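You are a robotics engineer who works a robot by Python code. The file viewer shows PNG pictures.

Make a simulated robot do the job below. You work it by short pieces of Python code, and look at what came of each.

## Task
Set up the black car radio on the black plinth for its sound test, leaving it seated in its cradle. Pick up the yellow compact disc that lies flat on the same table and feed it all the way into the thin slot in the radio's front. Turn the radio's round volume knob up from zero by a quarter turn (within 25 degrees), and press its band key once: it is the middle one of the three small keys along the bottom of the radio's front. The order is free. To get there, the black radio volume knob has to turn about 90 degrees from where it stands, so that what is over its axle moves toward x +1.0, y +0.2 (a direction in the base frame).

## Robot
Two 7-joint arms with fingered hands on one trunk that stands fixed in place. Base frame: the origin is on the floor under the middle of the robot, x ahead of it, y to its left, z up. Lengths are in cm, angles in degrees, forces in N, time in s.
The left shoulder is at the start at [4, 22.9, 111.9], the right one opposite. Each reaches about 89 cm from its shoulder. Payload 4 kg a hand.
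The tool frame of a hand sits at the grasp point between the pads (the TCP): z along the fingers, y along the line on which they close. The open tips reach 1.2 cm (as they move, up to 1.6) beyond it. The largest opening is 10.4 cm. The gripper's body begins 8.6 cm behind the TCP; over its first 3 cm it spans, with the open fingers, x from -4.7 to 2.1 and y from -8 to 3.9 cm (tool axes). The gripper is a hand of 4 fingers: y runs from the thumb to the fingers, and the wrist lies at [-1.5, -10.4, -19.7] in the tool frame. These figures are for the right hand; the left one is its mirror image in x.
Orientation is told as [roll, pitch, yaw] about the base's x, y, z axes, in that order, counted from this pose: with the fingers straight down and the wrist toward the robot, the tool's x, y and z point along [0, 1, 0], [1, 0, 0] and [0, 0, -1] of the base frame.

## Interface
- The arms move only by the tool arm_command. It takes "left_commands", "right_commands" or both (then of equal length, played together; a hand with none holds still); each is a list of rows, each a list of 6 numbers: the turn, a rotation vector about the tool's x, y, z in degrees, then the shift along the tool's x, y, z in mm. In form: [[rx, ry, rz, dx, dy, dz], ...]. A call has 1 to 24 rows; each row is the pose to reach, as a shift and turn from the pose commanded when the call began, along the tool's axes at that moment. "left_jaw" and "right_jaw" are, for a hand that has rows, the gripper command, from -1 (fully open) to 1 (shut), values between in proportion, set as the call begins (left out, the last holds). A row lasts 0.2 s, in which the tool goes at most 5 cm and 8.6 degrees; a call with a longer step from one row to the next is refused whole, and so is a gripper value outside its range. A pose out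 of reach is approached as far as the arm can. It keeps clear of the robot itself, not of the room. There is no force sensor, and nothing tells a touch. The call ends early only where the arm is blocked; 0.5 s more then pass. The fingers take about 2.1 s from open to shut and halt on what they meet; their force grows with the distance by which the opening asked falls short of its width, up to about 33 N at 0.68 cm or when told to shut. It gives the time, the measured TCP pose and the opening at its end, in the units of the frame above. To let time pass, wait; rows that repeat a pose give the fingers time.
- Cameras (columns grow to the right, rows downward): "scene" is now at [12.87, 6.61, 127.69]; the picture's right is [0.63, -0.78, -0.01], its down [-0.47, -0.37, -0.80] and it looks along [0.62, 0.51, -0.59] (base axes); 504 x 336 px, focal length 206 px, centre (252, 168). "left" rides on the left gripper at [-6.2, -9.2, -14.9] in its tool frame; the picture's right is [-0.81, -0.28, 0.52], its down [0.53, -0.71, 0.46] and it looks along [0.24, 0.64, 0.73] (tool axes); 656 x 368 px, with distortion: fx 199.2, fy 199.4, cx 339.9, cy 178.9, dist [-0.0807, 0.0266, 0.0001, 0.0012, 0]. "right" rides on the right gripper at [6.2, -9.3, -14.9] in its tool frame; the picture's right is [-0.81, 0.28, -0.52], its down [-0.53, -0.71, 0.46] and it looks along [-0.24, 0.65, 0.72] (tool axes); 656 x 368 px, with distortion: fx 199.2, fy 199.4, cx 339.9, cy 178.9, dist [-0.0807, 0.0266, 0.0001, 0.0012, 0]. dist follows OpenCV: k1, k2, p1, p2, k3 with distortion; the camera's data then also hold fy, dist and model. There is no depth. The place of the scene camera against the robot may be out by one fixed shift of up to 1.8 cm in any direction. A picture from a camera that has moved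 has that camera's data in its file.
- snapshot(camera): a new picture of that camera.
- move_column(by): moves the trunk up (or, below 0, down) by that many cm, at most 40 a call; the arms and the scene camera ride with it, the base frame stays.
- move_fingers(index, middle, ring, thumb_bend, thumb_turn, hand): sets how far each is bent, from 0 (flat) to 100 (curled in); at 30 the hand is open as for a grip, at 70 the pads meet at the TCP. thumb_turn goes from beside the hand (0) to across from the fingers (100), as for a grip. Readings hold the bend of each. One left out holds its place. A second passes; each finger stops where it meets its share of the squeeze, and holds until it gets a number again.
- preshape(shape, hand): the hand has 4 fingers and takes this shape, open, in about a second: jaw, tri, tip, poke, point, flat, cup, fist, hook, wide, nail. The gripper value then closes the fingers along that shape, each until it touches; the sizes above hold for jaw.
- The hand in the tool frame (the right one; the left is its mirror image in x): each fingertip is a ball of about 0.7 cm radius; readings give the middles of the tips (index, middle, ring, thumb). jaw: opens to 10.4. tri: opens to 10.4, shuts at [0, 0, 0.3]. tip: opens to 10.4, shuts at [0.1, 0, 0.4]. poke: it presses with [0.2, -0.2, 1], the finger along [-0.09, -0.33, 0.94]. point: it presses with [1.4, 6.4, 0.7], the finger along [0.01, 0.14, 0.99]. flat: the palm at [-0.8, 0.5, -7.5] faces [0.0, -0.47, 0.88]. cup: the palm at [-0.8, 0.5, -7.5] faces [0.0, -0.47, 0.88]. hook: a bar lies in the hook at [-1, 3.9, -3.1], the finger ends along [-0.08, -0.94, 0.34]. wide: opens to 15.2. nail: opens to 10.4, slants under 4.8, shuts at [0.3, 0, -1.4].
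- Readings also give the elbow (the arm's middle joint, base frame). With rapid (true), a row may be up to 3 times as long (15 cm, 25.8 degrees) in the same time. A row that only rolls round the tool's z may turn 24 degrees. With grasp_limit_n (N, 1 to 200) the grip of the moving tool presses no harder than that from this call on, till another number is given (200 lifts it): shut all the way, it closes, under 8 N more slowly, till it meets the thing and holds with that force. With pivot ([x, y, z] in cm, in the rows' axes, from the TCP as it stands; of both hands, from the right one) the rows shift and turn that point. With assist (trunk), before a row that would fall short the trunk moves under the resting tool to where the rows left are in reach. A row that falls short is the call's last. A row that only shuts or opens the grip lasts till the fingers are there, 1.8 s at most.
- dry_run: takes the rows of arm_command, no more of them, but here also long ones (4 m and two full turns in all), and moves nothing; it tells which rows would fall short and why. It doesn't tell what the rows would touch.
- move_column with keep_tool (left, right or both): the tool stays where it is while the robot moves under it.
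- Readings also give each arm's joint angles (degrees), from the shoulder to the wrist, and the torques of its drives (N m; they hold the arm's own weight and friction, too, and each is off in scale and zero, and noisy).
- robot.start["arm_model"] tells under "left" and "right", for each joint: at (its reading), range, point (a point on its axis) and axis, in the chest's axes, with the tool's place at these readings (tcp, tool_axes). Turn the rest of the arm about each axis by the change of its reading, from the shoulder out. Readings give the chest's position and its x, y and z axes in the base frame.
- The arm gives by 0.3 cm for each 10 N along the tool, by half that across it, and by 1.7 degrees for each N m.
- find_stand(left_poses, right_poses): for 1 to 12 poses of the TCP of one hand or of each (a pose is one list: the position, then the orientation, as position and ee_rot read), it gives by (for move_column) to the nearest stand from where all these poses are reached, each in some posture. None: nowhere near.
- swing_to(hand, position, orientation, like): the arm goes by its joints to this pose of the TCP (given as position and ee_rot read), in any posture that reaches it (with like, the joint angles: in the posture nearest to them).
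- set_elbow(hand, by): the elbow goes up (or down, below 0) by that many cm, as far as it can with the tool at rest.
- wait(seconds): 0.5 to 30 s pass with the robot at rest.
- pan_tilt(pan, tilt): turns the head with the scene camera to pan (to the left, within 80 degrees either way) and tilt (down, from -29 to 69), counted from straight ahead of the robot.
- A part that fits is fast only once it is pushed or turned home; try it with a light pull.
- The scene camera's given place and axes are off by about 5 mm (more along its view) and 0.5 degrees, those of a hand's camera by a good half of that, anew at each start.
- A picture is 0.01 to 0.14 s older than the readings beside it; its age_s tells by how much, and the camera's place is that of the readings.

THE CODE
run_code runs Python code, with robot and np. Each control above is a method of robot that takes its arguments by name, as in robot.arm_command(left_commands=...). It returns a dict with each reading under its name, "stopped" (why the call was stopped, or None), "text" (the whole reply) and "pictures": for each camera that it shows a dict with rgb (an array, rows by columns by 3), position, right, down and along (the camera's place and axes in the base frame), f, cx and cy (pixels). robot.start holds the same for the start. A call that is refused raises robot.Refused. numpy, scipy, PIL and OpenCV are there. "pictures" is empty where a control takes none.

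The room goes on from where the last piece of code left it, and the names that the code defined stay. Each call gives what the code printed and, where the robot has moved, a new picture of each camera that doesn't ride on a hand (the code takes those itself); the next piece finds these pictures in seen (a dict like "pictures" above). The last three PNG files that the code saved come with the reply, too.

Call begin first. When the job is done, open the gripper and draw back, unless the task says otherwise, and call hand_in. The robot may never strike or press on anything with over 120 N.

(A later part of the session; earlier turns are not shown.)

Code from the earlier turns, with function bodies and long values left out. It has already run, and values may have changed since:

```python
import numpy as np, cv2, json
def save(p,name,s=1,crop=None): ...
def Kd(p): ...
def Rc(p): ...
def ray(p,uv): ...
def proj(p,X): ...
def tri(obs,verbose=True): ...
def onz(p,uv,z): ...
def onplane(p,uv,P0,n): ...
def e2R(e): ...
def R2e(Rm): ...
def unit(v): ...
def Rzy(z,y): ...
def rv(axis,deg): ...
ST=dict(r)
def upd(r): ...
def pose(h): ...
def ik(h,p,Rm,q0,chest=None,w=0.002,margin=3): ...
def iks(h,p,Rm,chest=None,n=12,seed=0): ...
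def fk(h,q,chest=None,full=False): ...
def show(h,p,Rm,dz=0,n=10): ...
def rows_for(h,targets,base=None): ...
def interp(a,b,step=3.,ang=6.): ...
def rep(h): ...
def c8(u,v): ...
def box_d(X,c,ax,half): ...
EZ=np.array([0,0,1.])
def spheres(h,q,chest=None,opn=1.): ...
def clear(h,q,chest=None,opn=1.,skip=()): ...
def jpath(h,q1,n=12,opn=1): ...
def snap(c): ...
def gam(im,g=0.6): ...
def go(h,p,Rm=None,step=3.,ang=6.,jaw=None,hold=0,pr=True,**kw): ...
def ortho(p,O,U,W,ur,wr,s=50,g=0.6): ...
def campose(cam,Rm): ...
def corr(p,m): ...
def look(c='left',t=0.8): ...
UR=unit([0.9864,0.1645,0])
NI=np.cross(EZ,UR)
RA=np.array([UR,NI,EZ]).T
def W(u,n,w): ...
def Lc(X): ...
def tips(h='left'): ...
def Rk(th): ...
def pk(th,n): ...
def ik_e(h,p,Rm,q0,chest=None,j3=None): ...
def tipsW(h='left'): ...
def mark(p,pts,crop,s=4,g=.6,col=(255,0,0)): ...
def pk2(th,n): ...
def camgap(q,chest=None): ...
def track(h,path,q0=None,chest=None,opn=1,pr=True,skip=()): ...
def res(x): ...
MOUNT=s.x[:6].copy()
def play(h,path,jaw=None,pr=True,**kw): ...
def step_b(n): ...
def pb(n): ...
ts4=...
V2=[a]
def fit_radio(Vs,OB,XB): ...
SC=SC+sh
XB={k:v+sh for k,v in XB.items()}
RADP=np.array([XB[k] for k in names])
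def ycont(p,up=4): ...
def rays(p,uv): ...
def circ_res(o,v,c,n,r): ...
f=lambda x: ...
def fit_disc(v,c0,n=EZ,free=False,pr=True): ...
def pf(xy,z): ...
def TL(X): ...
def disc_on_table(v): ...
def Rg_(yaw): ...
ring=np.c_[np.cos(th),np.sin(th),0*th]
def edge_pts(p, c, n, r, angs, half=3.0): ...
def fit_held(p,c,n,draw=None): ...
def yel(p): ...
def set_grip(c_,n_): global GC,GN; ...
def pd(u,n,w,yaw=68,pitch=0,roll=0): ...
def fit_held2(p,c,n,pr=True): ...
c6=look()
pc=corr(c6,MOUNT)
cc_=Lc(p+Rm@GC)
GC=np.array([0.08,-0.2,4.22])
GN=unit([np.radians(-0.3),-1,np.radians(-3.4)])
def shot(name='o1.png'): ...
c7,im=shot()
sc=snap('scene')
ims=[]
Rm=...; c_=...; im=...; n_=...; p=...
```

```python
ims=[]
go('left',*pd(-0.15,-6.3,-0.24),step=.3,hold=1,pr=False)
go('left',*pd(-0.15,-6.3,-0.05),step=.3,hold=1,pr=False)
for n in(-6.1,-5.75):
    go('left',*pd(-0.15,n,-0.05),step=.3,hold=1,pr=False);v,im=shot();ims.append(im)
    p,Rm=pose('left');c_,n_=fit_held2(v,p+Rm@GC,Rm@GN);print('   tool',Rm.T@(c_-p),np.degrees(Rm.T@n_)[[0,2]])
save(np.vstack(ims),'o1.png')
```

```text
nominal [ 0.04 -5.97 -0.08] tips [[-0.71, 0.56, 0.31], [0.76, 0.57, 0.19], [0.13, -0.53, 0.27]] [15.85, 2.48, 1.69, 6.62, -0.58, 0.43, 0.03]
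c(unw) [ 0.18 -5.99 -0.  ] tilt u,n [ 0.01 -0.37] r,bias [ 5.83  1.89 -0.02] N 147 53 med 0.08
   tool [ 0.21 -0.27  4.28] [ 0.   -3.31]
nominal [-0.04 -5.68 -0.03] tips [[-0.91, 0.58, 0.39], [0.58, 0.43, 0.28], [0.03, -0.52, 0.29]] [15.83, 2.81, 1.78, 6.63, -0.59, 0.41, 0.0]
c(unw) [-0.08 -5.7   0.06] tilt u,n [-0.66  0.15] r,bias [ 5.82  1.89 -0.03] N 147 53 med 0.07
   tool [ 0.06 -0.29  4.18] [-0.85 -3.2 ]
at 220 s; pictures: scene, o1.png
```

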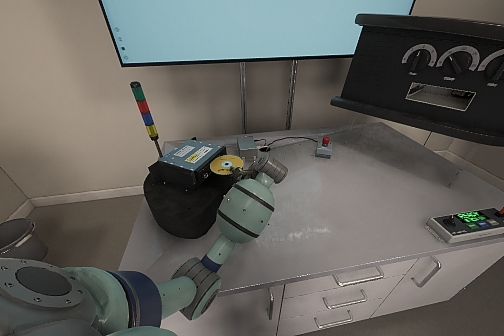

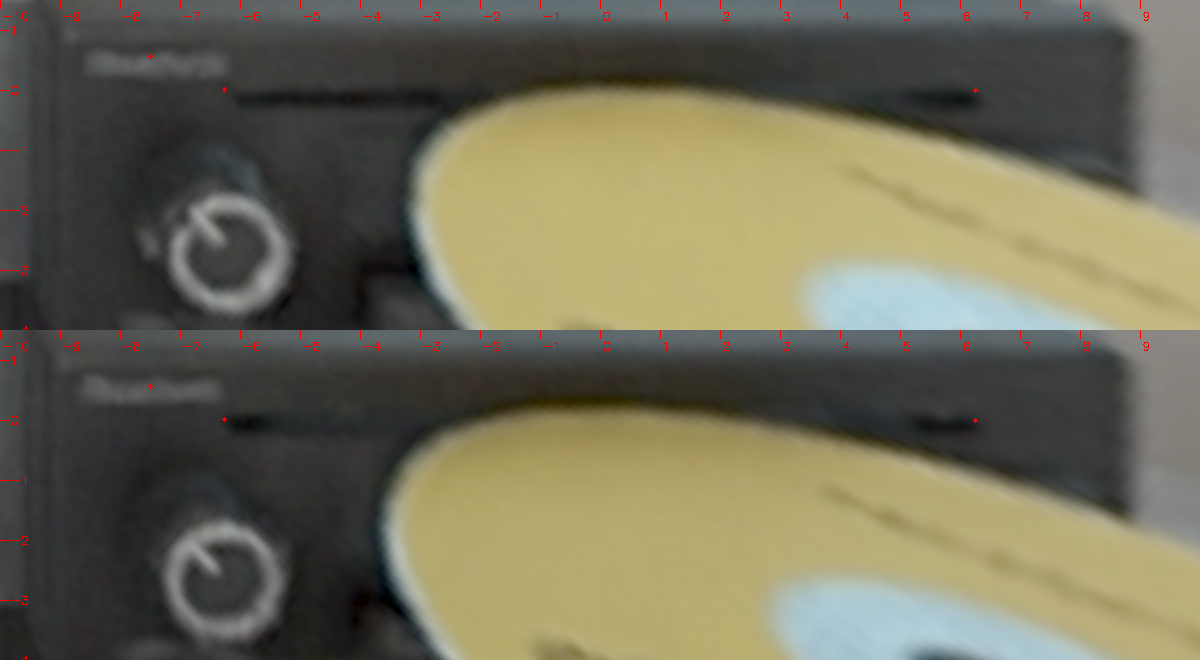

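```python
ims=[]
for n in(-5.3,-4.6,-3.8,-3.0):
    go('left',*pd(-0.1,n,-0.05),step=.3,hold=1,pr=False);v,im=shot();ims.append(im)
    if abs(ST['left_joint torques'][4]+0.58)>0.45: print('force');break
save(np.vstack(ims),'o1.png')
```

```text
nominal [ 0.23 -5.24 -0.19] tips [[-0.91, 0.58, 0.39], [0.68, 0.46, 0.22], [0.08, -0.47, 0.39]] [15.66, 3.17, 1.75, 6.67, -0.56, 0.39, 0.02]
nominal [ 0.   -4.53 -0.08] tips [[-0.91, 0.58, 0.39], [0.68, 0.46, 0.22], [0.08, -0.47, 0.39]] [15.76, 3.32, 1.87, 6.6, -0.58, 0.39, 0.0]
nominal [-0.04 -3.9  -0.05] tips [[-0.86, 0.61, 0.42], [0.68, 0.46, 0.22], [0.08, -0.47, 0.39]] [15.47, 4.56, 2.63, 6.52, -0.8, 0.36, 0.03]
nominal [ 0.15 -2.99  0.02] tips [[-0.76, 0.64, 0.37], [0.68, 0.46, 0.22], [-0.04, -0.5, 0.3]] [15.42, 4.8, 2.71, 6.47, -0.79, 0.35, 0.08]
at 227 s; pictures: scene, o1.png
```

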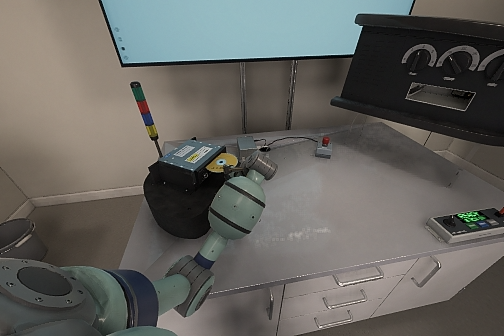

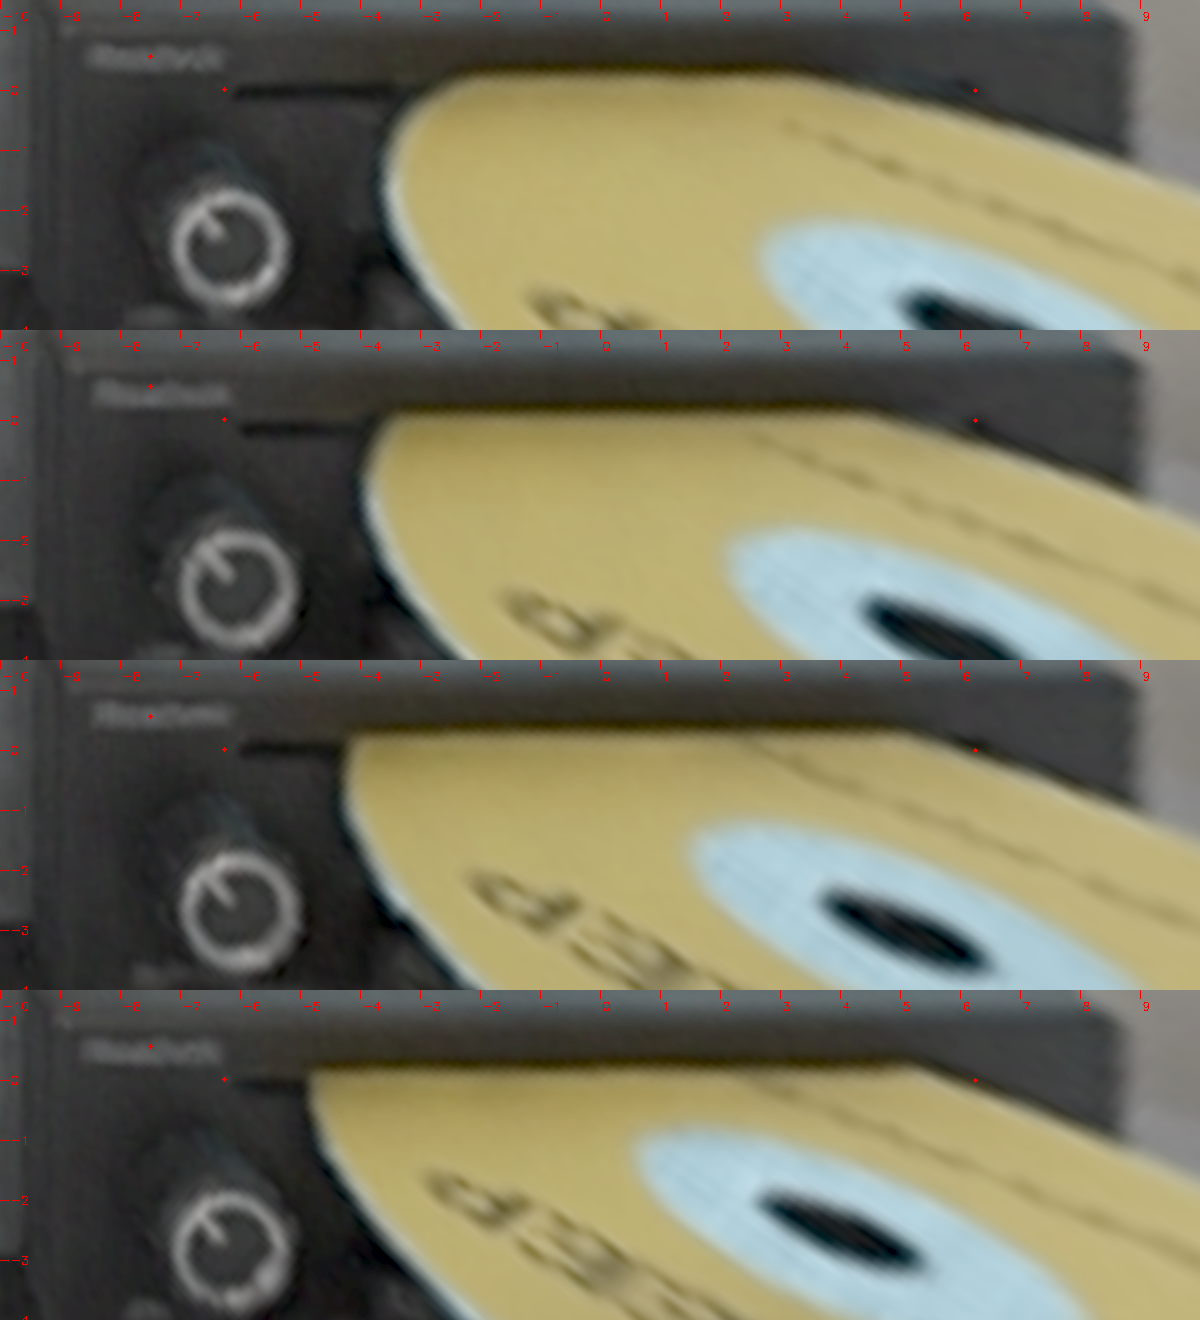

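```python
ims=[]
for n in(-2.0,-1.0,-0.1,0.8):
    go('left',*pd(-0.1,n,-0.05),step=.3,hold=1,pr=False);v,im=shot();ims.append(im)
    if abs(ST['left_joint torques'][4]+0.58)>0.7: print('force');break
print(Lc(tipsW()))
save(np.vstack(ims),'o1.png')
```

```text
nominal [ 0.12 -2.02 -0.23] tips [[-0.76, 0.64, 0.37], [0.68, 0.46, 0.22], [-0.04, -0.5, 0.3]] [15.22, 4.35, 2.44, 6.4, -0.73, 0.28, 0.09]
nominal [ 0.04 -1.14 -0.16] tips [[-0.76, 0.64, 0.37], [0.68, 0.46, 0.22], [-0.04, -0.5, 0.3]] [14.84, 4.95, 2.54, 6.27, -0.71, 0.3, 0.08]
nominal [-0.02 -0.05 -0.02] tips [[-1.01, 0.57, 0.42], [0.64, 0.53, 0.39], [-0.04, -0.5, 0.3]] [15.15, 5.33, 2.59, 6.34, -0.75, 0.34, 0.07]
nominal [-0.06  0.75 -0.08] tips [[-1.01, 0.57, 0.42], [1.19, 0.54, 0.39], [-0.13, -0.42, 0.25]] [15.65, 6.39, 2.83, 6.31, -0.63, 0.96, -0.03]
[[-3.   -1.94 -0.63]
 [-1.14 -3.12 -0.6 ]
 [-3.72 -9.69  0.76]
 [-2.31 -2.5   0.37]]
at 234 s; pictures: scene, o1.png
```

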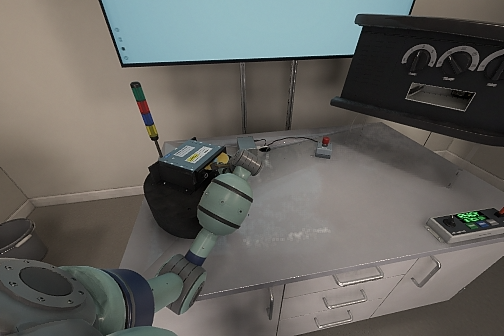

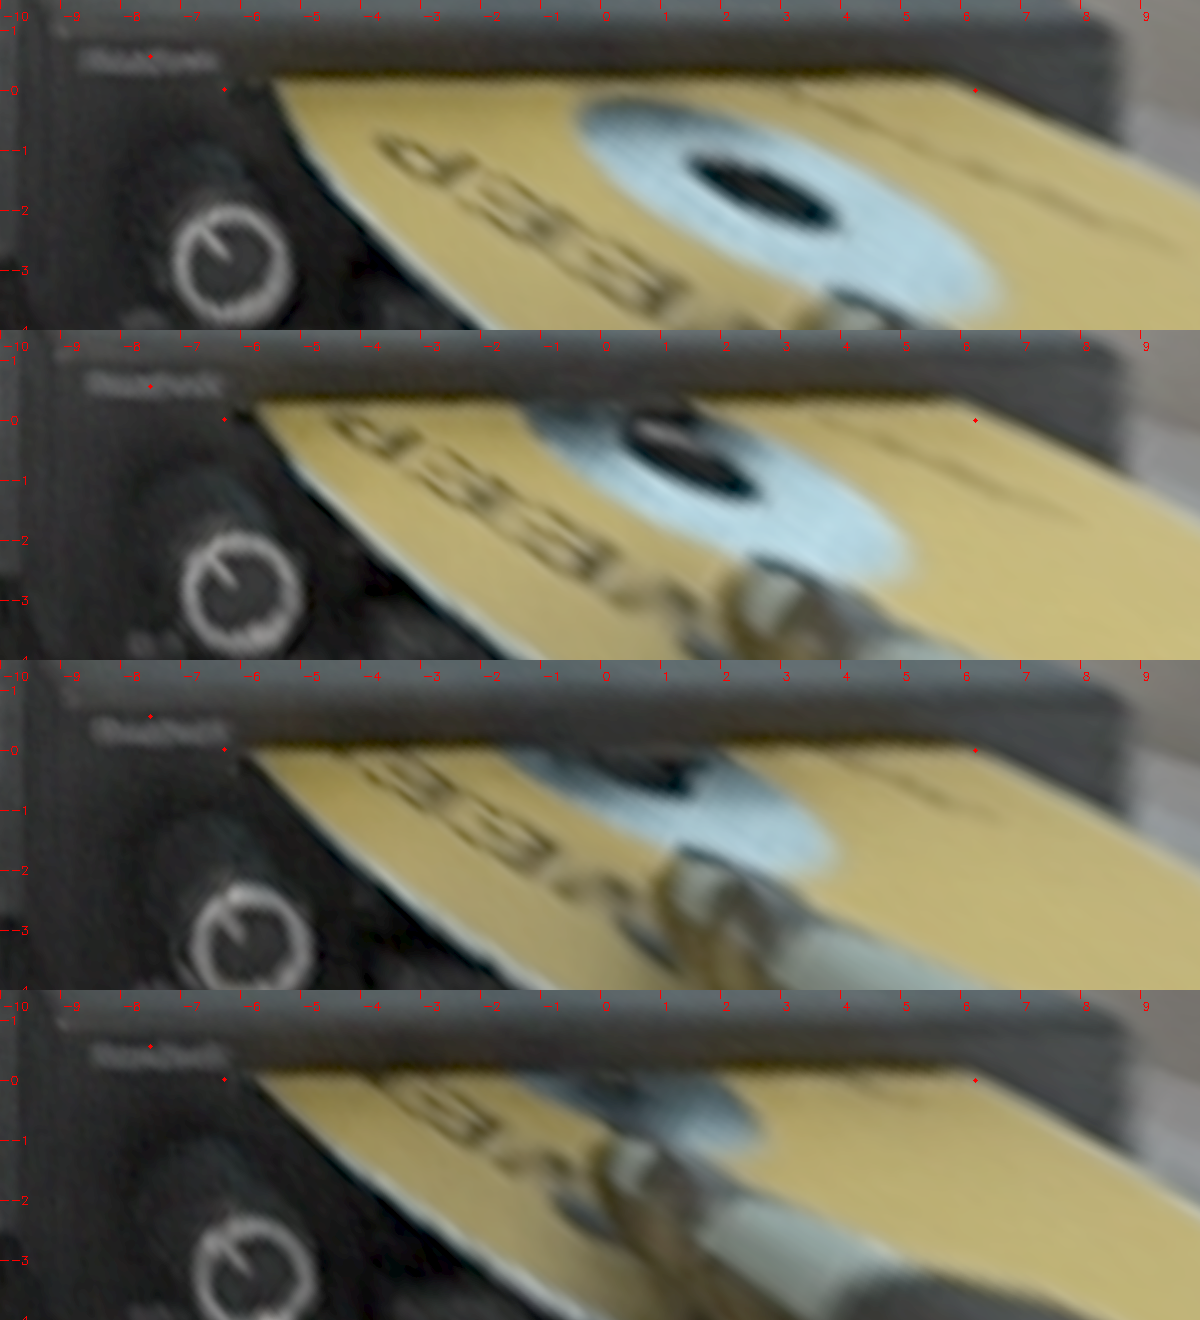

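```python
go('left',*pd(-0.05,0.8,-0.05),jaw=0.65,hold=4,pr=False);v,im=shot();ims=[im];print(Lc(tipsW()))
go('left',*pd(-0.05,-5,-0.05),step=1,pr=False);v,im=shot();ims.append(im)
upd(robot.wait(seconds=2));v,im=shot();ims.append(im)
save(np.vstack(ims),'o1.png')
save(ortho(corr(v,MOUNT),SC+0.0*EZ,UR,NI,(-8,8),(-8,2),s=60,g=.7),'o2.png')
```

```text
nominal [0.1  0.87 0.01] tips [[-0.89, 1.62, 0.38], [0.9, 1.6, 0.41], [-0.09, -1.7, 0.33]] [15.24, 5.29, 2.06, 6.63, -0.53, 0.4, 0.0]
[[-2.78 -1.99 -1.58]
 [-1.24 -2.9  -1.56]
 [-2.95 -8.65  1.09]
 [-2.03 -2.28  1.73]]
nominal [ 0.16 -4.86 -0.26] tips [[-0.89, 1.62, 0.38], [0.9, 1.6, 0.41], [-0.09, -1.7, 0.33]] [15.72, 3.63, 1.86, 6.57, -0.55, 0.37, 0.0]
nominal [ 0.16 -4.86 -0.27] tips [[-0.89, 1.62, 0.38], [0.9, 1.6, 0.41], [-0.09, -1.7, 0.33]] [15.69, 3.19, 1.83, 6.6, -0.55, 0.37, -0.01]
at 241 s; pictures: scene, o1.png, o2.png
```

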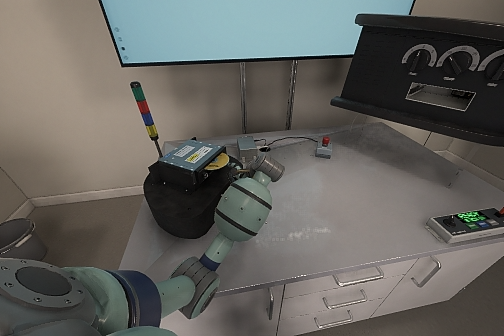

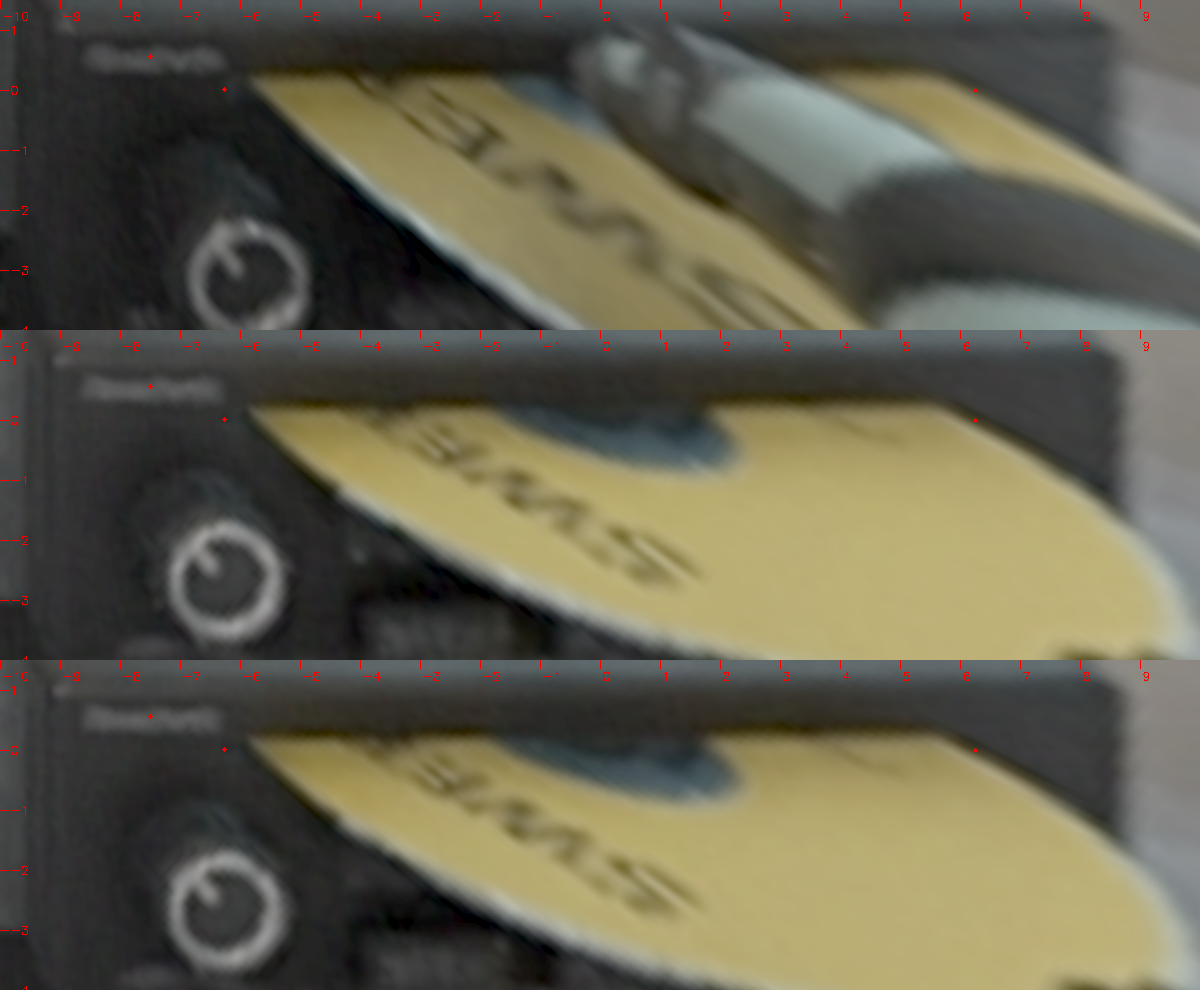

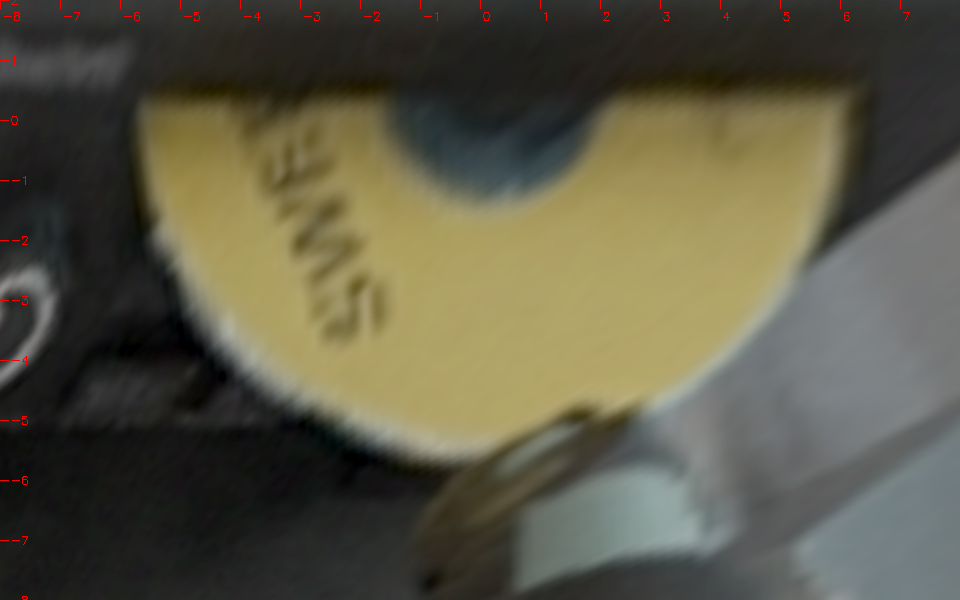

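```python
go('left',*pd(0,-10,0),step=1.5,pr=False)
r=upd(robot.preshape(shape='poke',hand='left'));upd(robot.wait(seconds=2));print(tips(),ST['left_bend']);tipl=tips()[0].copy()
Rb=rv(EZ,-22)@Rk(150)
def pp(u,n,w): return W(u,n,w)-Rb@tipl,Rb
track('left',[pp(0,-12,-.1),pp(0,-7.5,-.1),pp(0,-.7,-.1)],opn=0,skip=('f','th','f1'))
go('left',*pp(0,-12,-0.1),pr=False)
go('left',*pp(0,-7.2,-0.1),step=1);v=look();print(Lc(tipsW()))
save(mark(corr(v,MOUNT),np.vstack([RADP,tipsW()[:1],W(0,0.7,-.08)+6*ring[12:]@RA.T]),(320,150,520,310),s=6),'l.png')
```

```text
[[-0.22 -0.01  0.29]
 [ 0.94 -0.43 -4.59]
 [ 2.48 -0.67 -5.47]
 [-0.58 -0.34 -4.09]] [71.0, 93.0, 95.0, 100.0, 100.0]
[59. 43. 94.] [ 16.   3.   1. 107. -44. -65. -75.] 0.03 (9.9, 'fore0', 'table') cg 7.9
[58. 47. 94.] [ 15.   7.   5. 107. -38. -63. -76.] 0.0 (9.0, 'fore0', 'table') cg 8.1
[57. 54. 94.] [ 14.  14.  11. 106. -28. -60. -79.] 0.01 (3.7, 'th0', 'radio') cg 8.3
err(u,n,w) [ 0.17  0.05 -0.02] [ 0.08 -0.02 -0.02]
left [57.91, 47.37, 94.4] [90.1, 30.0, -12.5] w 0.01 q [15.4, 18.6, -3.6, 106.8, -33.7, -70.0, -66.0] elb [15.88, 33.73, 88.21] stop None
[[  0.19  -7.15  -0.11]
 [ -1.43 -11.76   1.09]
 [ -1.24 -12.79   2.54]
 [ -1.88 -11.03  -0.27]]
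at 251 s; pictures: scene, l.png
```

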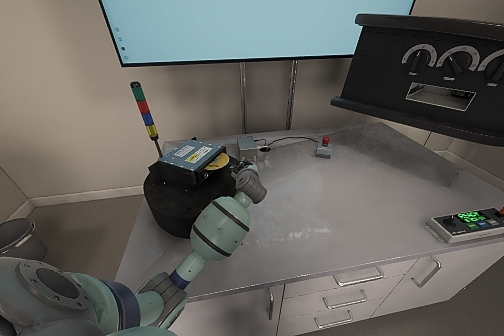

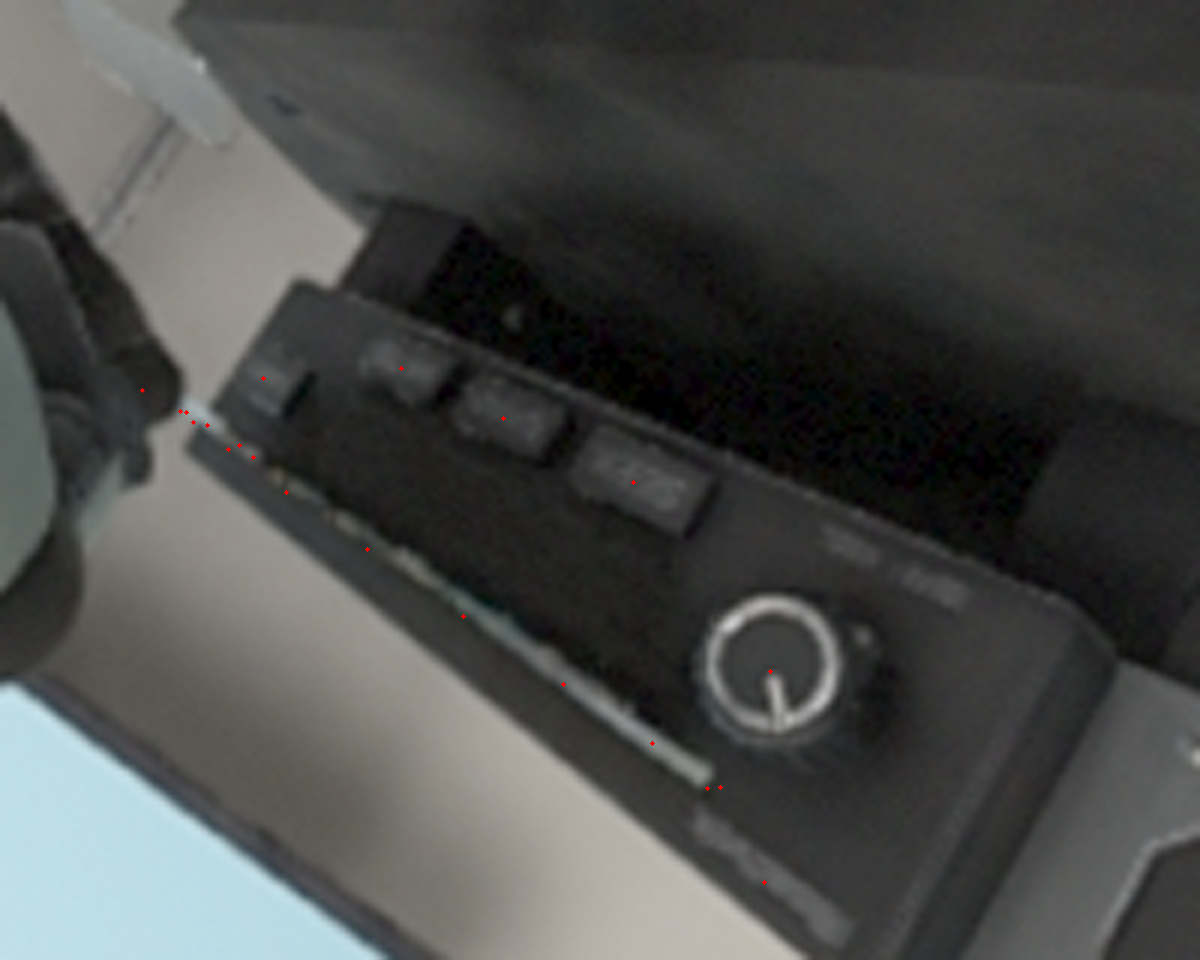

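```python
ims=[];sims=[]
t0=ST['left_joint torques'];print(t0)
def push(n):
    go('left',*pp(-0.1,n,-0.15),step=.35,hold=1,pr=False);v=look(t=.5);print(n,Lc(tipsW())[0],tips()[0],ST['left_joint torques'])
    ims.append(mark(corr(v,MOUNT),tipsW()[:1],(320,180,480,300),s=4));sims.append(mark(snap('scene'),[],(190,140,270,200),s=8,g=.6))
for n in(-5.5,-4.0,-2.5):
    push(n)
    if abs(ST['left_joint torques'][4]-t0[4])>0.7 or abs(ST['left_joint torques'][5]-t0[5])>0.8: print('force');break
save(np.hstack([np.vstack(ims),np.vstack(sims)]),'l.png')
```

```text
[13.48, 4.76, 2.97, 7.19, -0.62, 0.58, 0.04]
-5.5 [ 0.21 -5.53 -0.37] [-0.25  0.28  0.38] [13.19, 6.27, 3.85, 6.87, -0.77, 0.46, 0.04]
-4.0 [-0.12 -4.05 -0.18] [-0.12 -0.08  0.22] [12.88, 6.73, 3.97, 6.82, -0.77, 0.42, 0.06]
-2.5 [-0.35 -2.65  0.02] [-0.28 -0.3   0.11] [12.64, 6.99, 4.39, 6.93, -0.91, 0.46, 0.06]
at 258 s; pictures: scene, l.png
```

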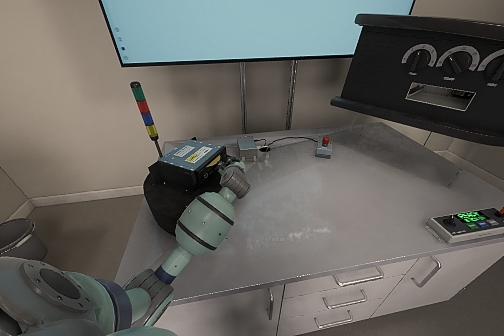

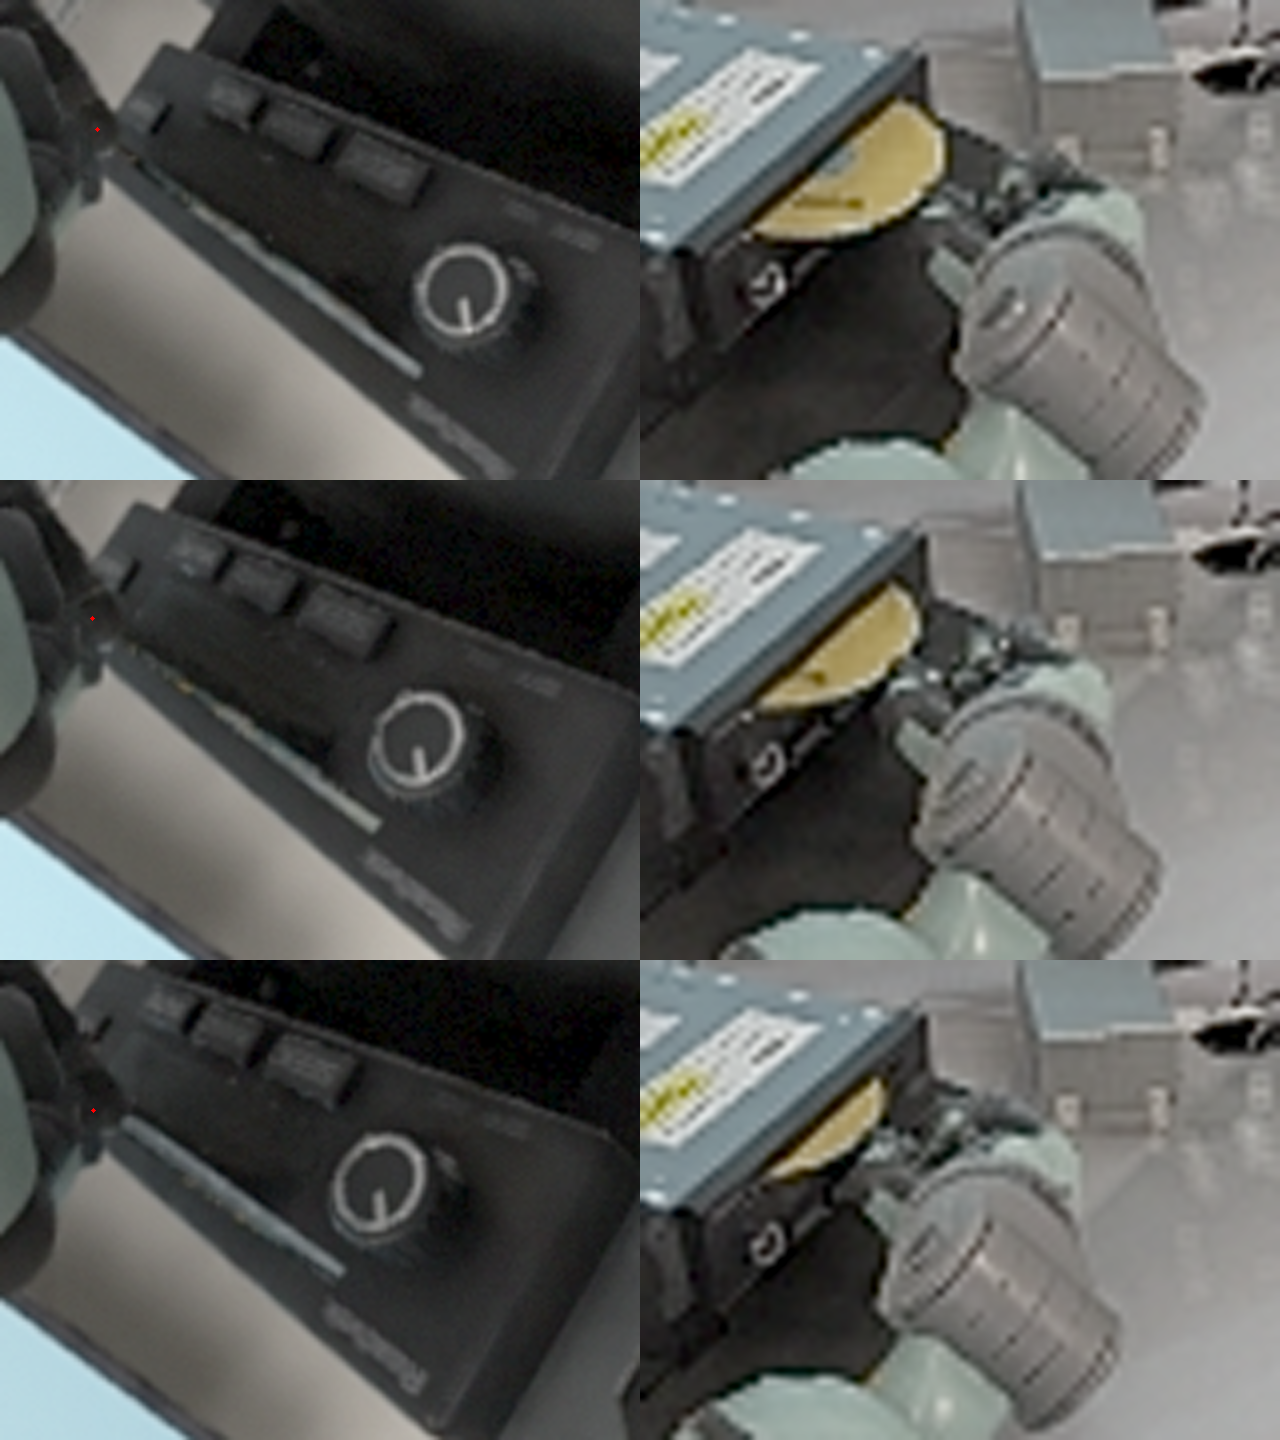

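```python
ims=[];sims=[]
for n in(-1.4,-0.8,-0.45):
    push(n)
    if abs(ST['left_joint torques'][4]-t0[4])>0.8 or abs(ST['left_joint torques'][5]-t0[5])>0.8: print('force');break
save(np.hstack([np.vstack(ims),np.vstack(sims)]),'l.png')
```

```text
-1.4 [-0.57 -1.33  0.04] [-0.32 -0.6   0.04] [12.77, 7.94, 4.41, 6.75, -0.87, 0.49, 0.04]
-0.8 [-0.42 -0.69 -0.1 ] [-0.36 -0.49  0.14] [12.92, 7.7, 4.32, 6.97, -0.77, 0.47, 0.04]
-0.45 [-0.48 -0.69 -0.04] [-0.29 -0.56  0.16] [12.21, 9.96, 6.29, 6.14, -1.45, 0.11, -0.01]
force
at 262 s; pictures: scene, l.png
```

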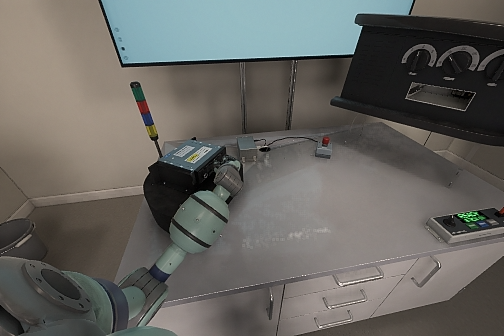

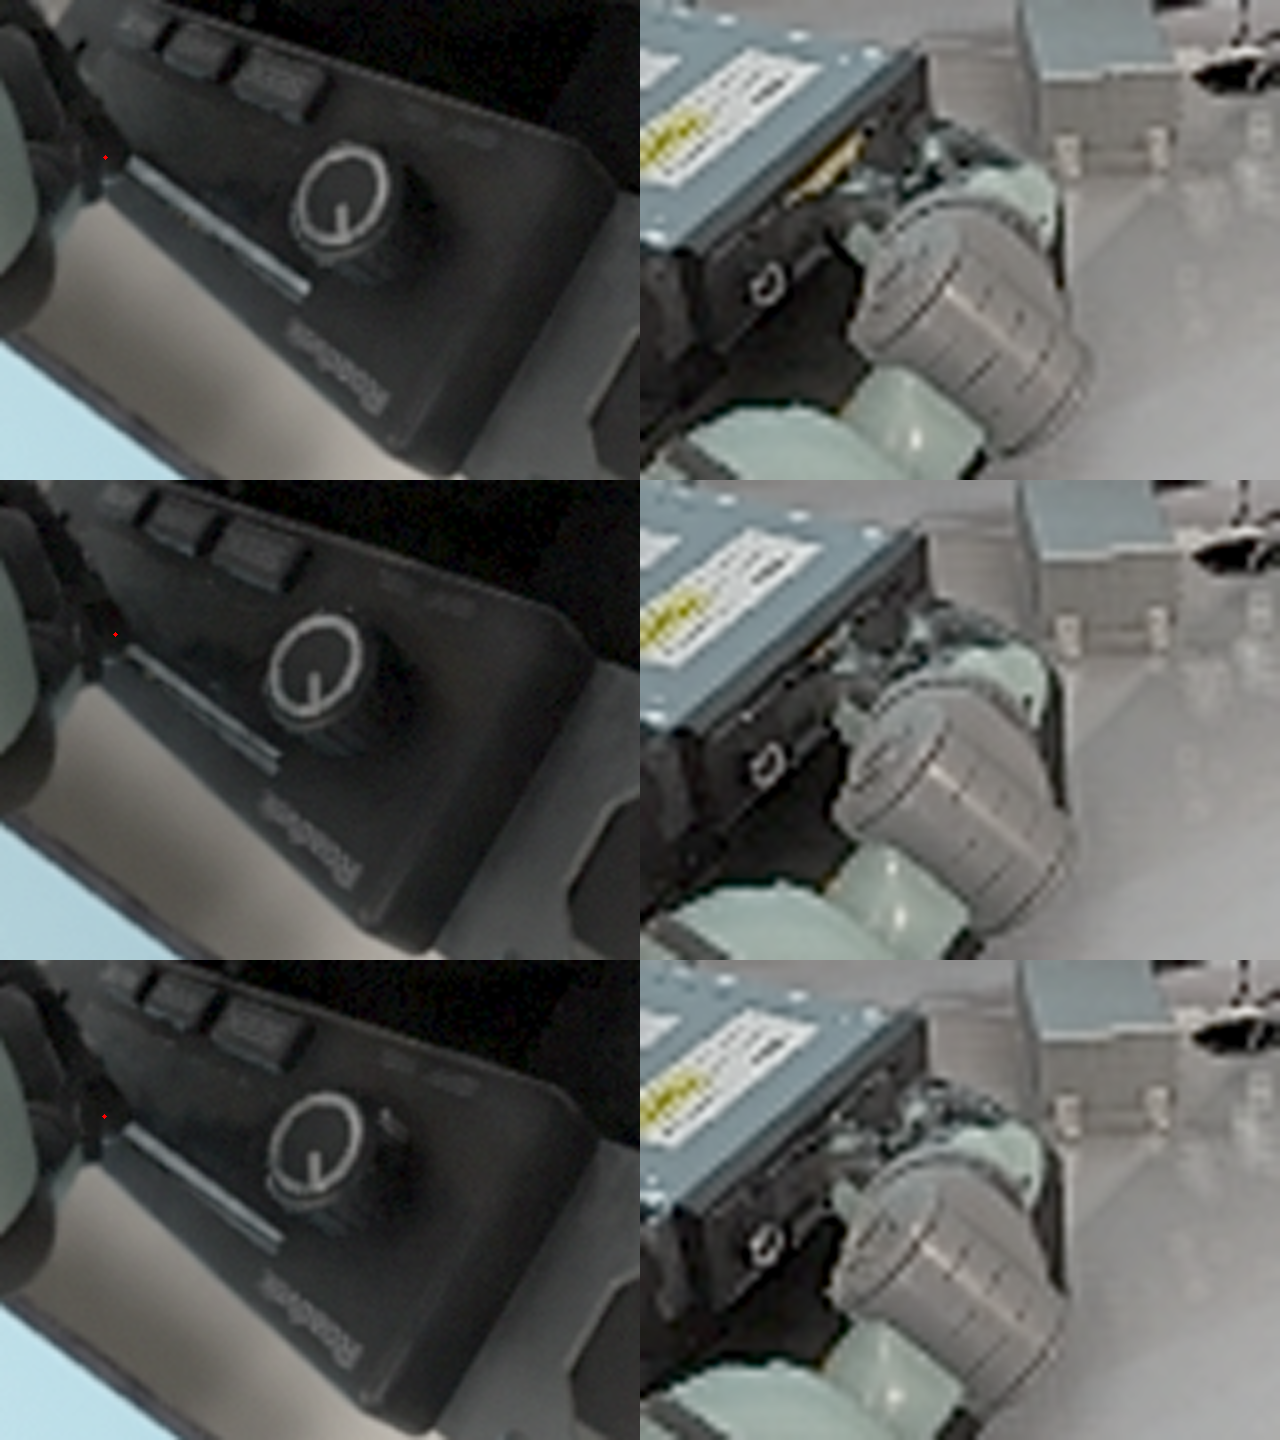

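```python
go('left',*pp(-0.1,-6,-0.15),step=1,pr=False)
go('left',W(2,-12,5),Rb,pr=False)
V3=[]
for t in ts4[:3]:
    go('left',*t,pr=False);V3.append(look())
save(np.vstack([ortho(corr(v,MOUNT),SC,UR,EZ,(-12,12),(-5,2)) for v in V3]),'o1.png')
save(np.vstack([ortho(corr(V3[2],MOUNT),SC,UR,NI,(-7,7),(-2,2),s=90,g=.6),ortho(corr(V2[3],MOUNT),SC,UR,NI,(-7,7),(-2,2),s=90,g=.6)]),'o2.png')
```

```text
at 272 s; pictures: scene, o1.png, o2.png
```

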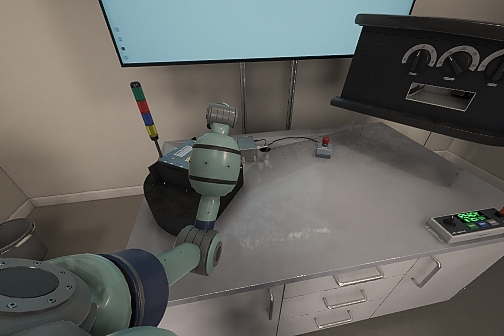

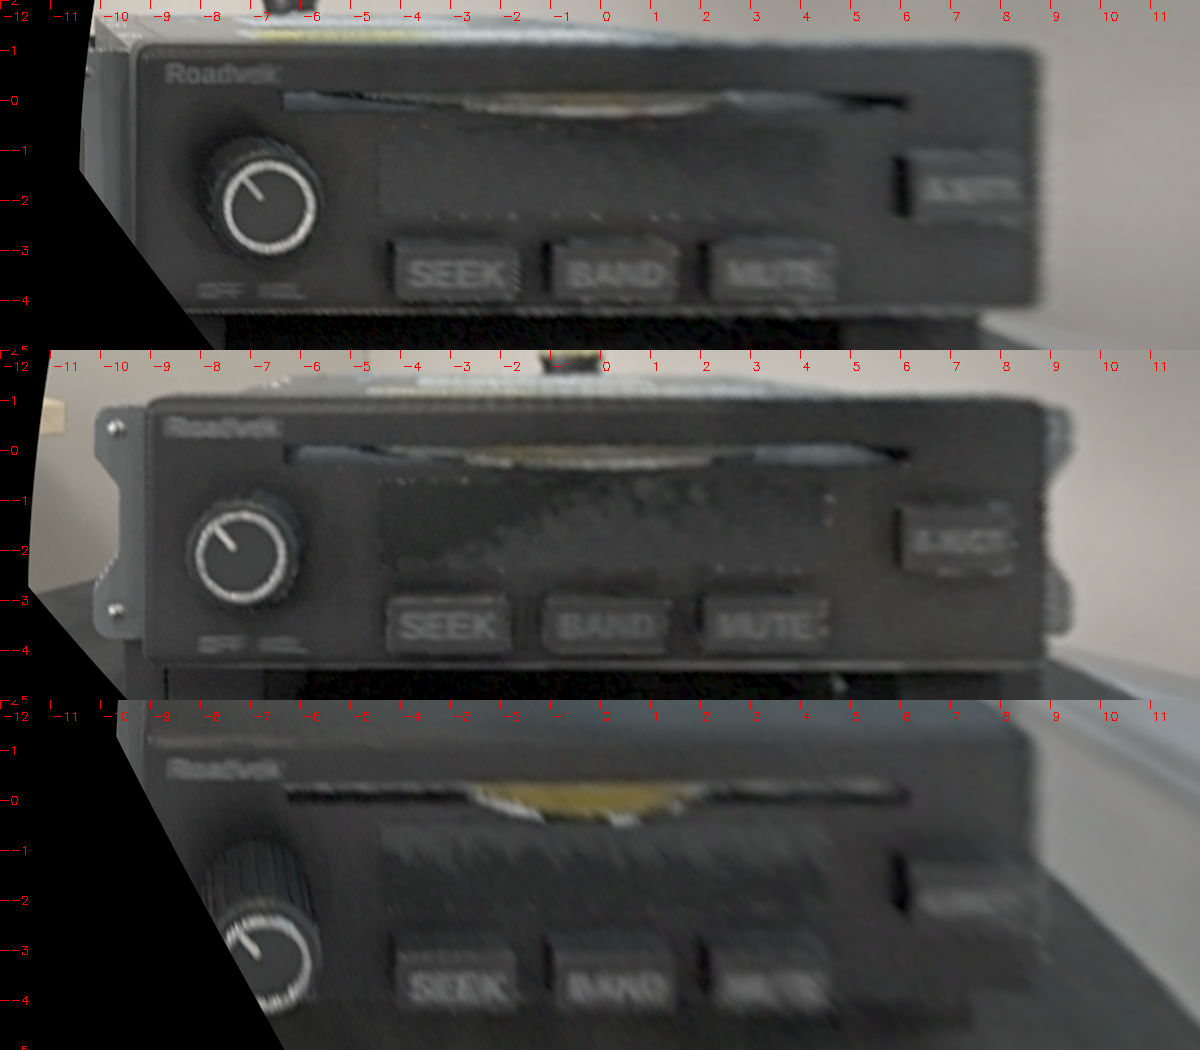

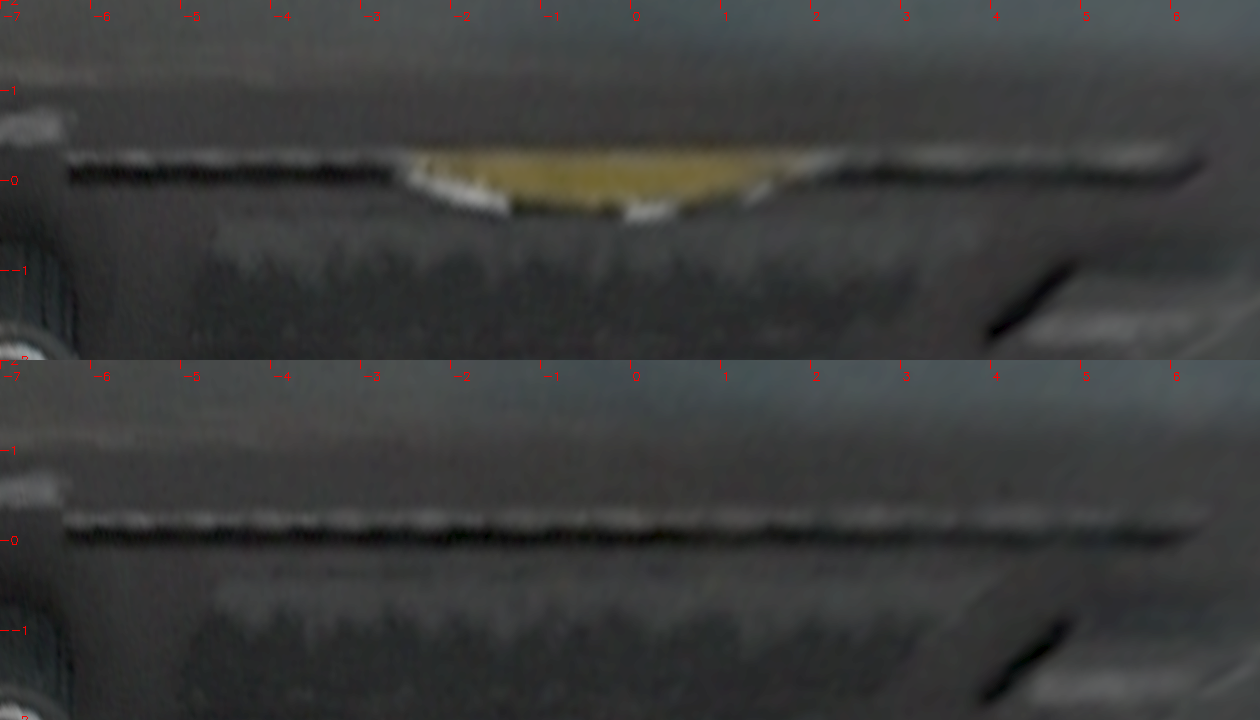

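```python
go('left',W(2,-10,8),rv(EZ,-22)@Rk(150),pr=False)
upd(robot.wait(seconds=.5));print(tips());tipl=tips()[0].copy()
Rb=rv(UR,-8)@rv(EZ,-28)@Rk(100)
track('left',[pp(0,-8,2),pp(0,-3,-.1),pp(0,-.7,-.1)],opn=0,skip=('f','th'))
go('left',*pp(0,-8,1),pr=False)
go('left',*pp(-0.1,-2.5,-0.12),step=1);v=look();print(Lc(tipsW()),camgap(ST['left_joint angles']),ST['left_joint torques'])
save(mark(corr(v,MOUNT),np.vstack([RADP,tipsW()[:1]]),(320,170,460,290),s=8),'l.png')
```

```text
[[-0.15 -0.03  0.27]
 [ 0.94 -0.43 -4.59]
 [ 2.48 -0.67 -5.47]
 [-0.58 -0.39 -4.08]]
[58. 47. 96.] [  31.   23.  -11.  101.  -16. -105. -106.] 0.02 (8.5, 'f1', 'plinth') cg 5.1
[57. 51. 94.] [  27.   27.   -6.   99.  -12.  -99. -106.] 0.0 (4.9, 'f1', 'plinth') cg 5.7
[57. 54. 94.] [  26.   29.   -4.   99.  -11.  -97. -108.] 0.0 (2.8, 'f1', 'radio') cg 6.0
err(u,n,w) [0.27 0.23 0.04] [ 0.1  -0.46 -0.03]
left [57.11, 52.19, 94.29] [64.0, 74.3, -44.0] w 0.01 q [27.4, 28.7, -6.6, 98.7, -11.2, -98.0, -105.6] elb [20.53, 39.32, 93.44] stop None
[[ 0.17 -2.32 -0.09]
 [-1.24 -6.96  1.13]
 [-0.35 -8.35  1.84]
 [-2.31 -5.86  0.66]] 5.8 [15.78, 6.39, 4.3, 6.19, -0.54, 0.33, 0.01]
at 279 s; pictures: scene, l.png
```

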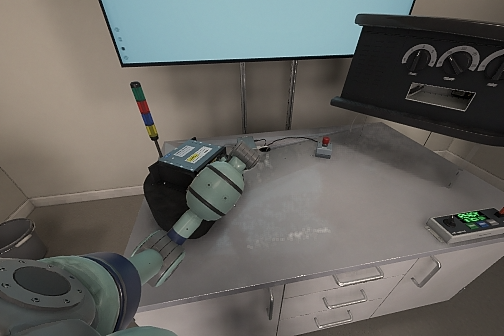

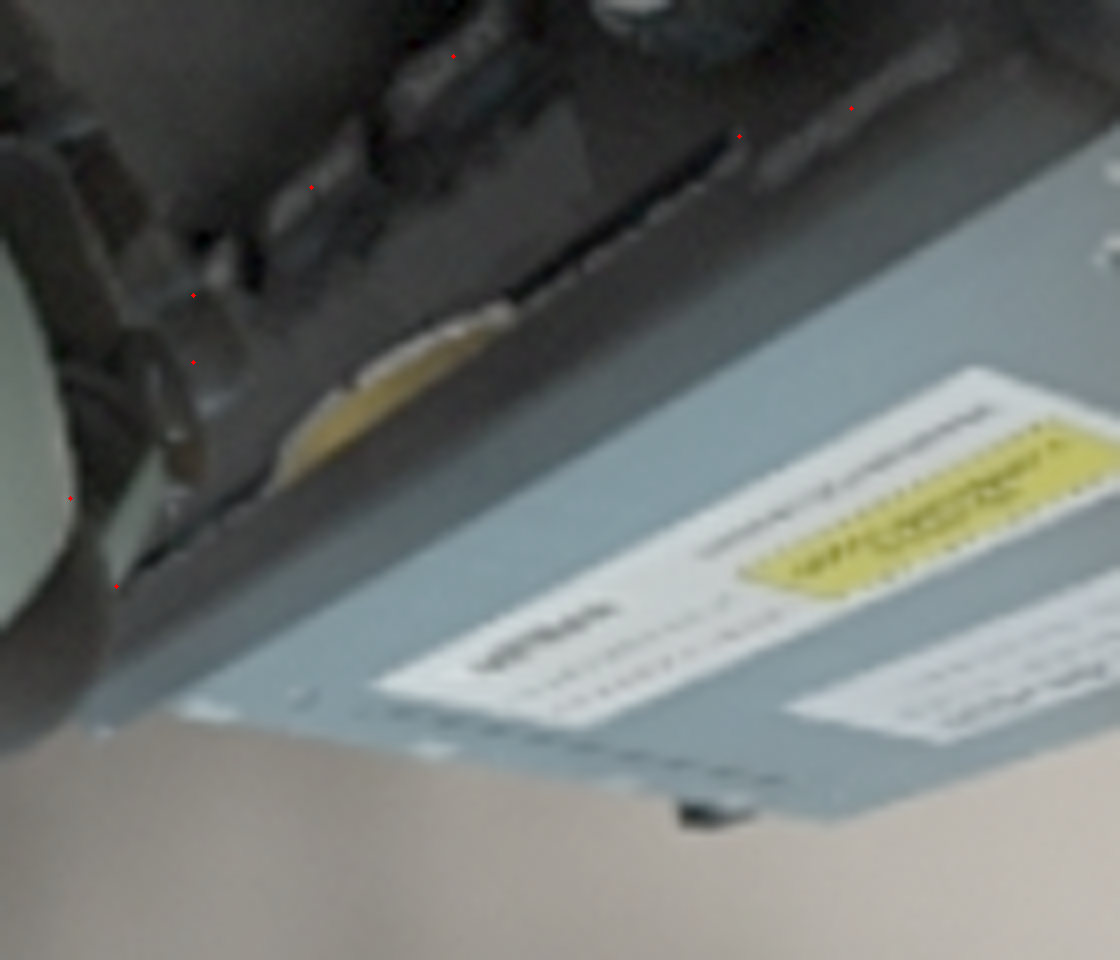

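```python
def rimview(v): return ortho(corr(v,MOUNT),SC,UR,NI,(-7,5),(-1.6,1.2),s=90,g=.55)
ims=[rimview(v)];t0=ST['left_joint torques']
def push2(n,w=-0.15):
    go('left',*pp(-0.35,n,w),step=.3,hold=1,pr=False);v=look(t=.5);print(n,Lc(tipsW())[0],tips()[0],ST['left_joint torques']);ims.append(rimview(v))
for n in(-1.2,-0.9,-0.65,-0.45):
    push2(n)
    if abs(ST['left_joint torques'][4]-t0[4])>0.9 or abs(ST['left_joint torques'][1]-t0[1])>4.5: print('force');break
save(np.vstack(ims),'o1.png')
```

```text
-1.2 [-0.07 -1.14 -0.17] [-0.15 -0.03  0.27] [15.54, 7.39, 4.25, 5.98, -0.57, 0.32, 0.02]
-0.9 [-0.22 -0.86 -0.15] [-0.15 -0.03  0.27] [15.29, 7.58, 4.41, 6.16, -0.63, 0.3, 0.02]
-0.65 [-0.2  -0.76 -0.37] [-0.2   0.09  0.29] [14.67, 9.3, 5.33, 5.5, -1.04, 0.08, 0.06]
-0.45 [-0.21 -0.74 -0.38] [-0.2   0.09  0.29] [14.34, 10.02, 6.08, 4.97, -1.34, -0.09, 0.05]
at 284 s; pictures: scene, o1.png
```

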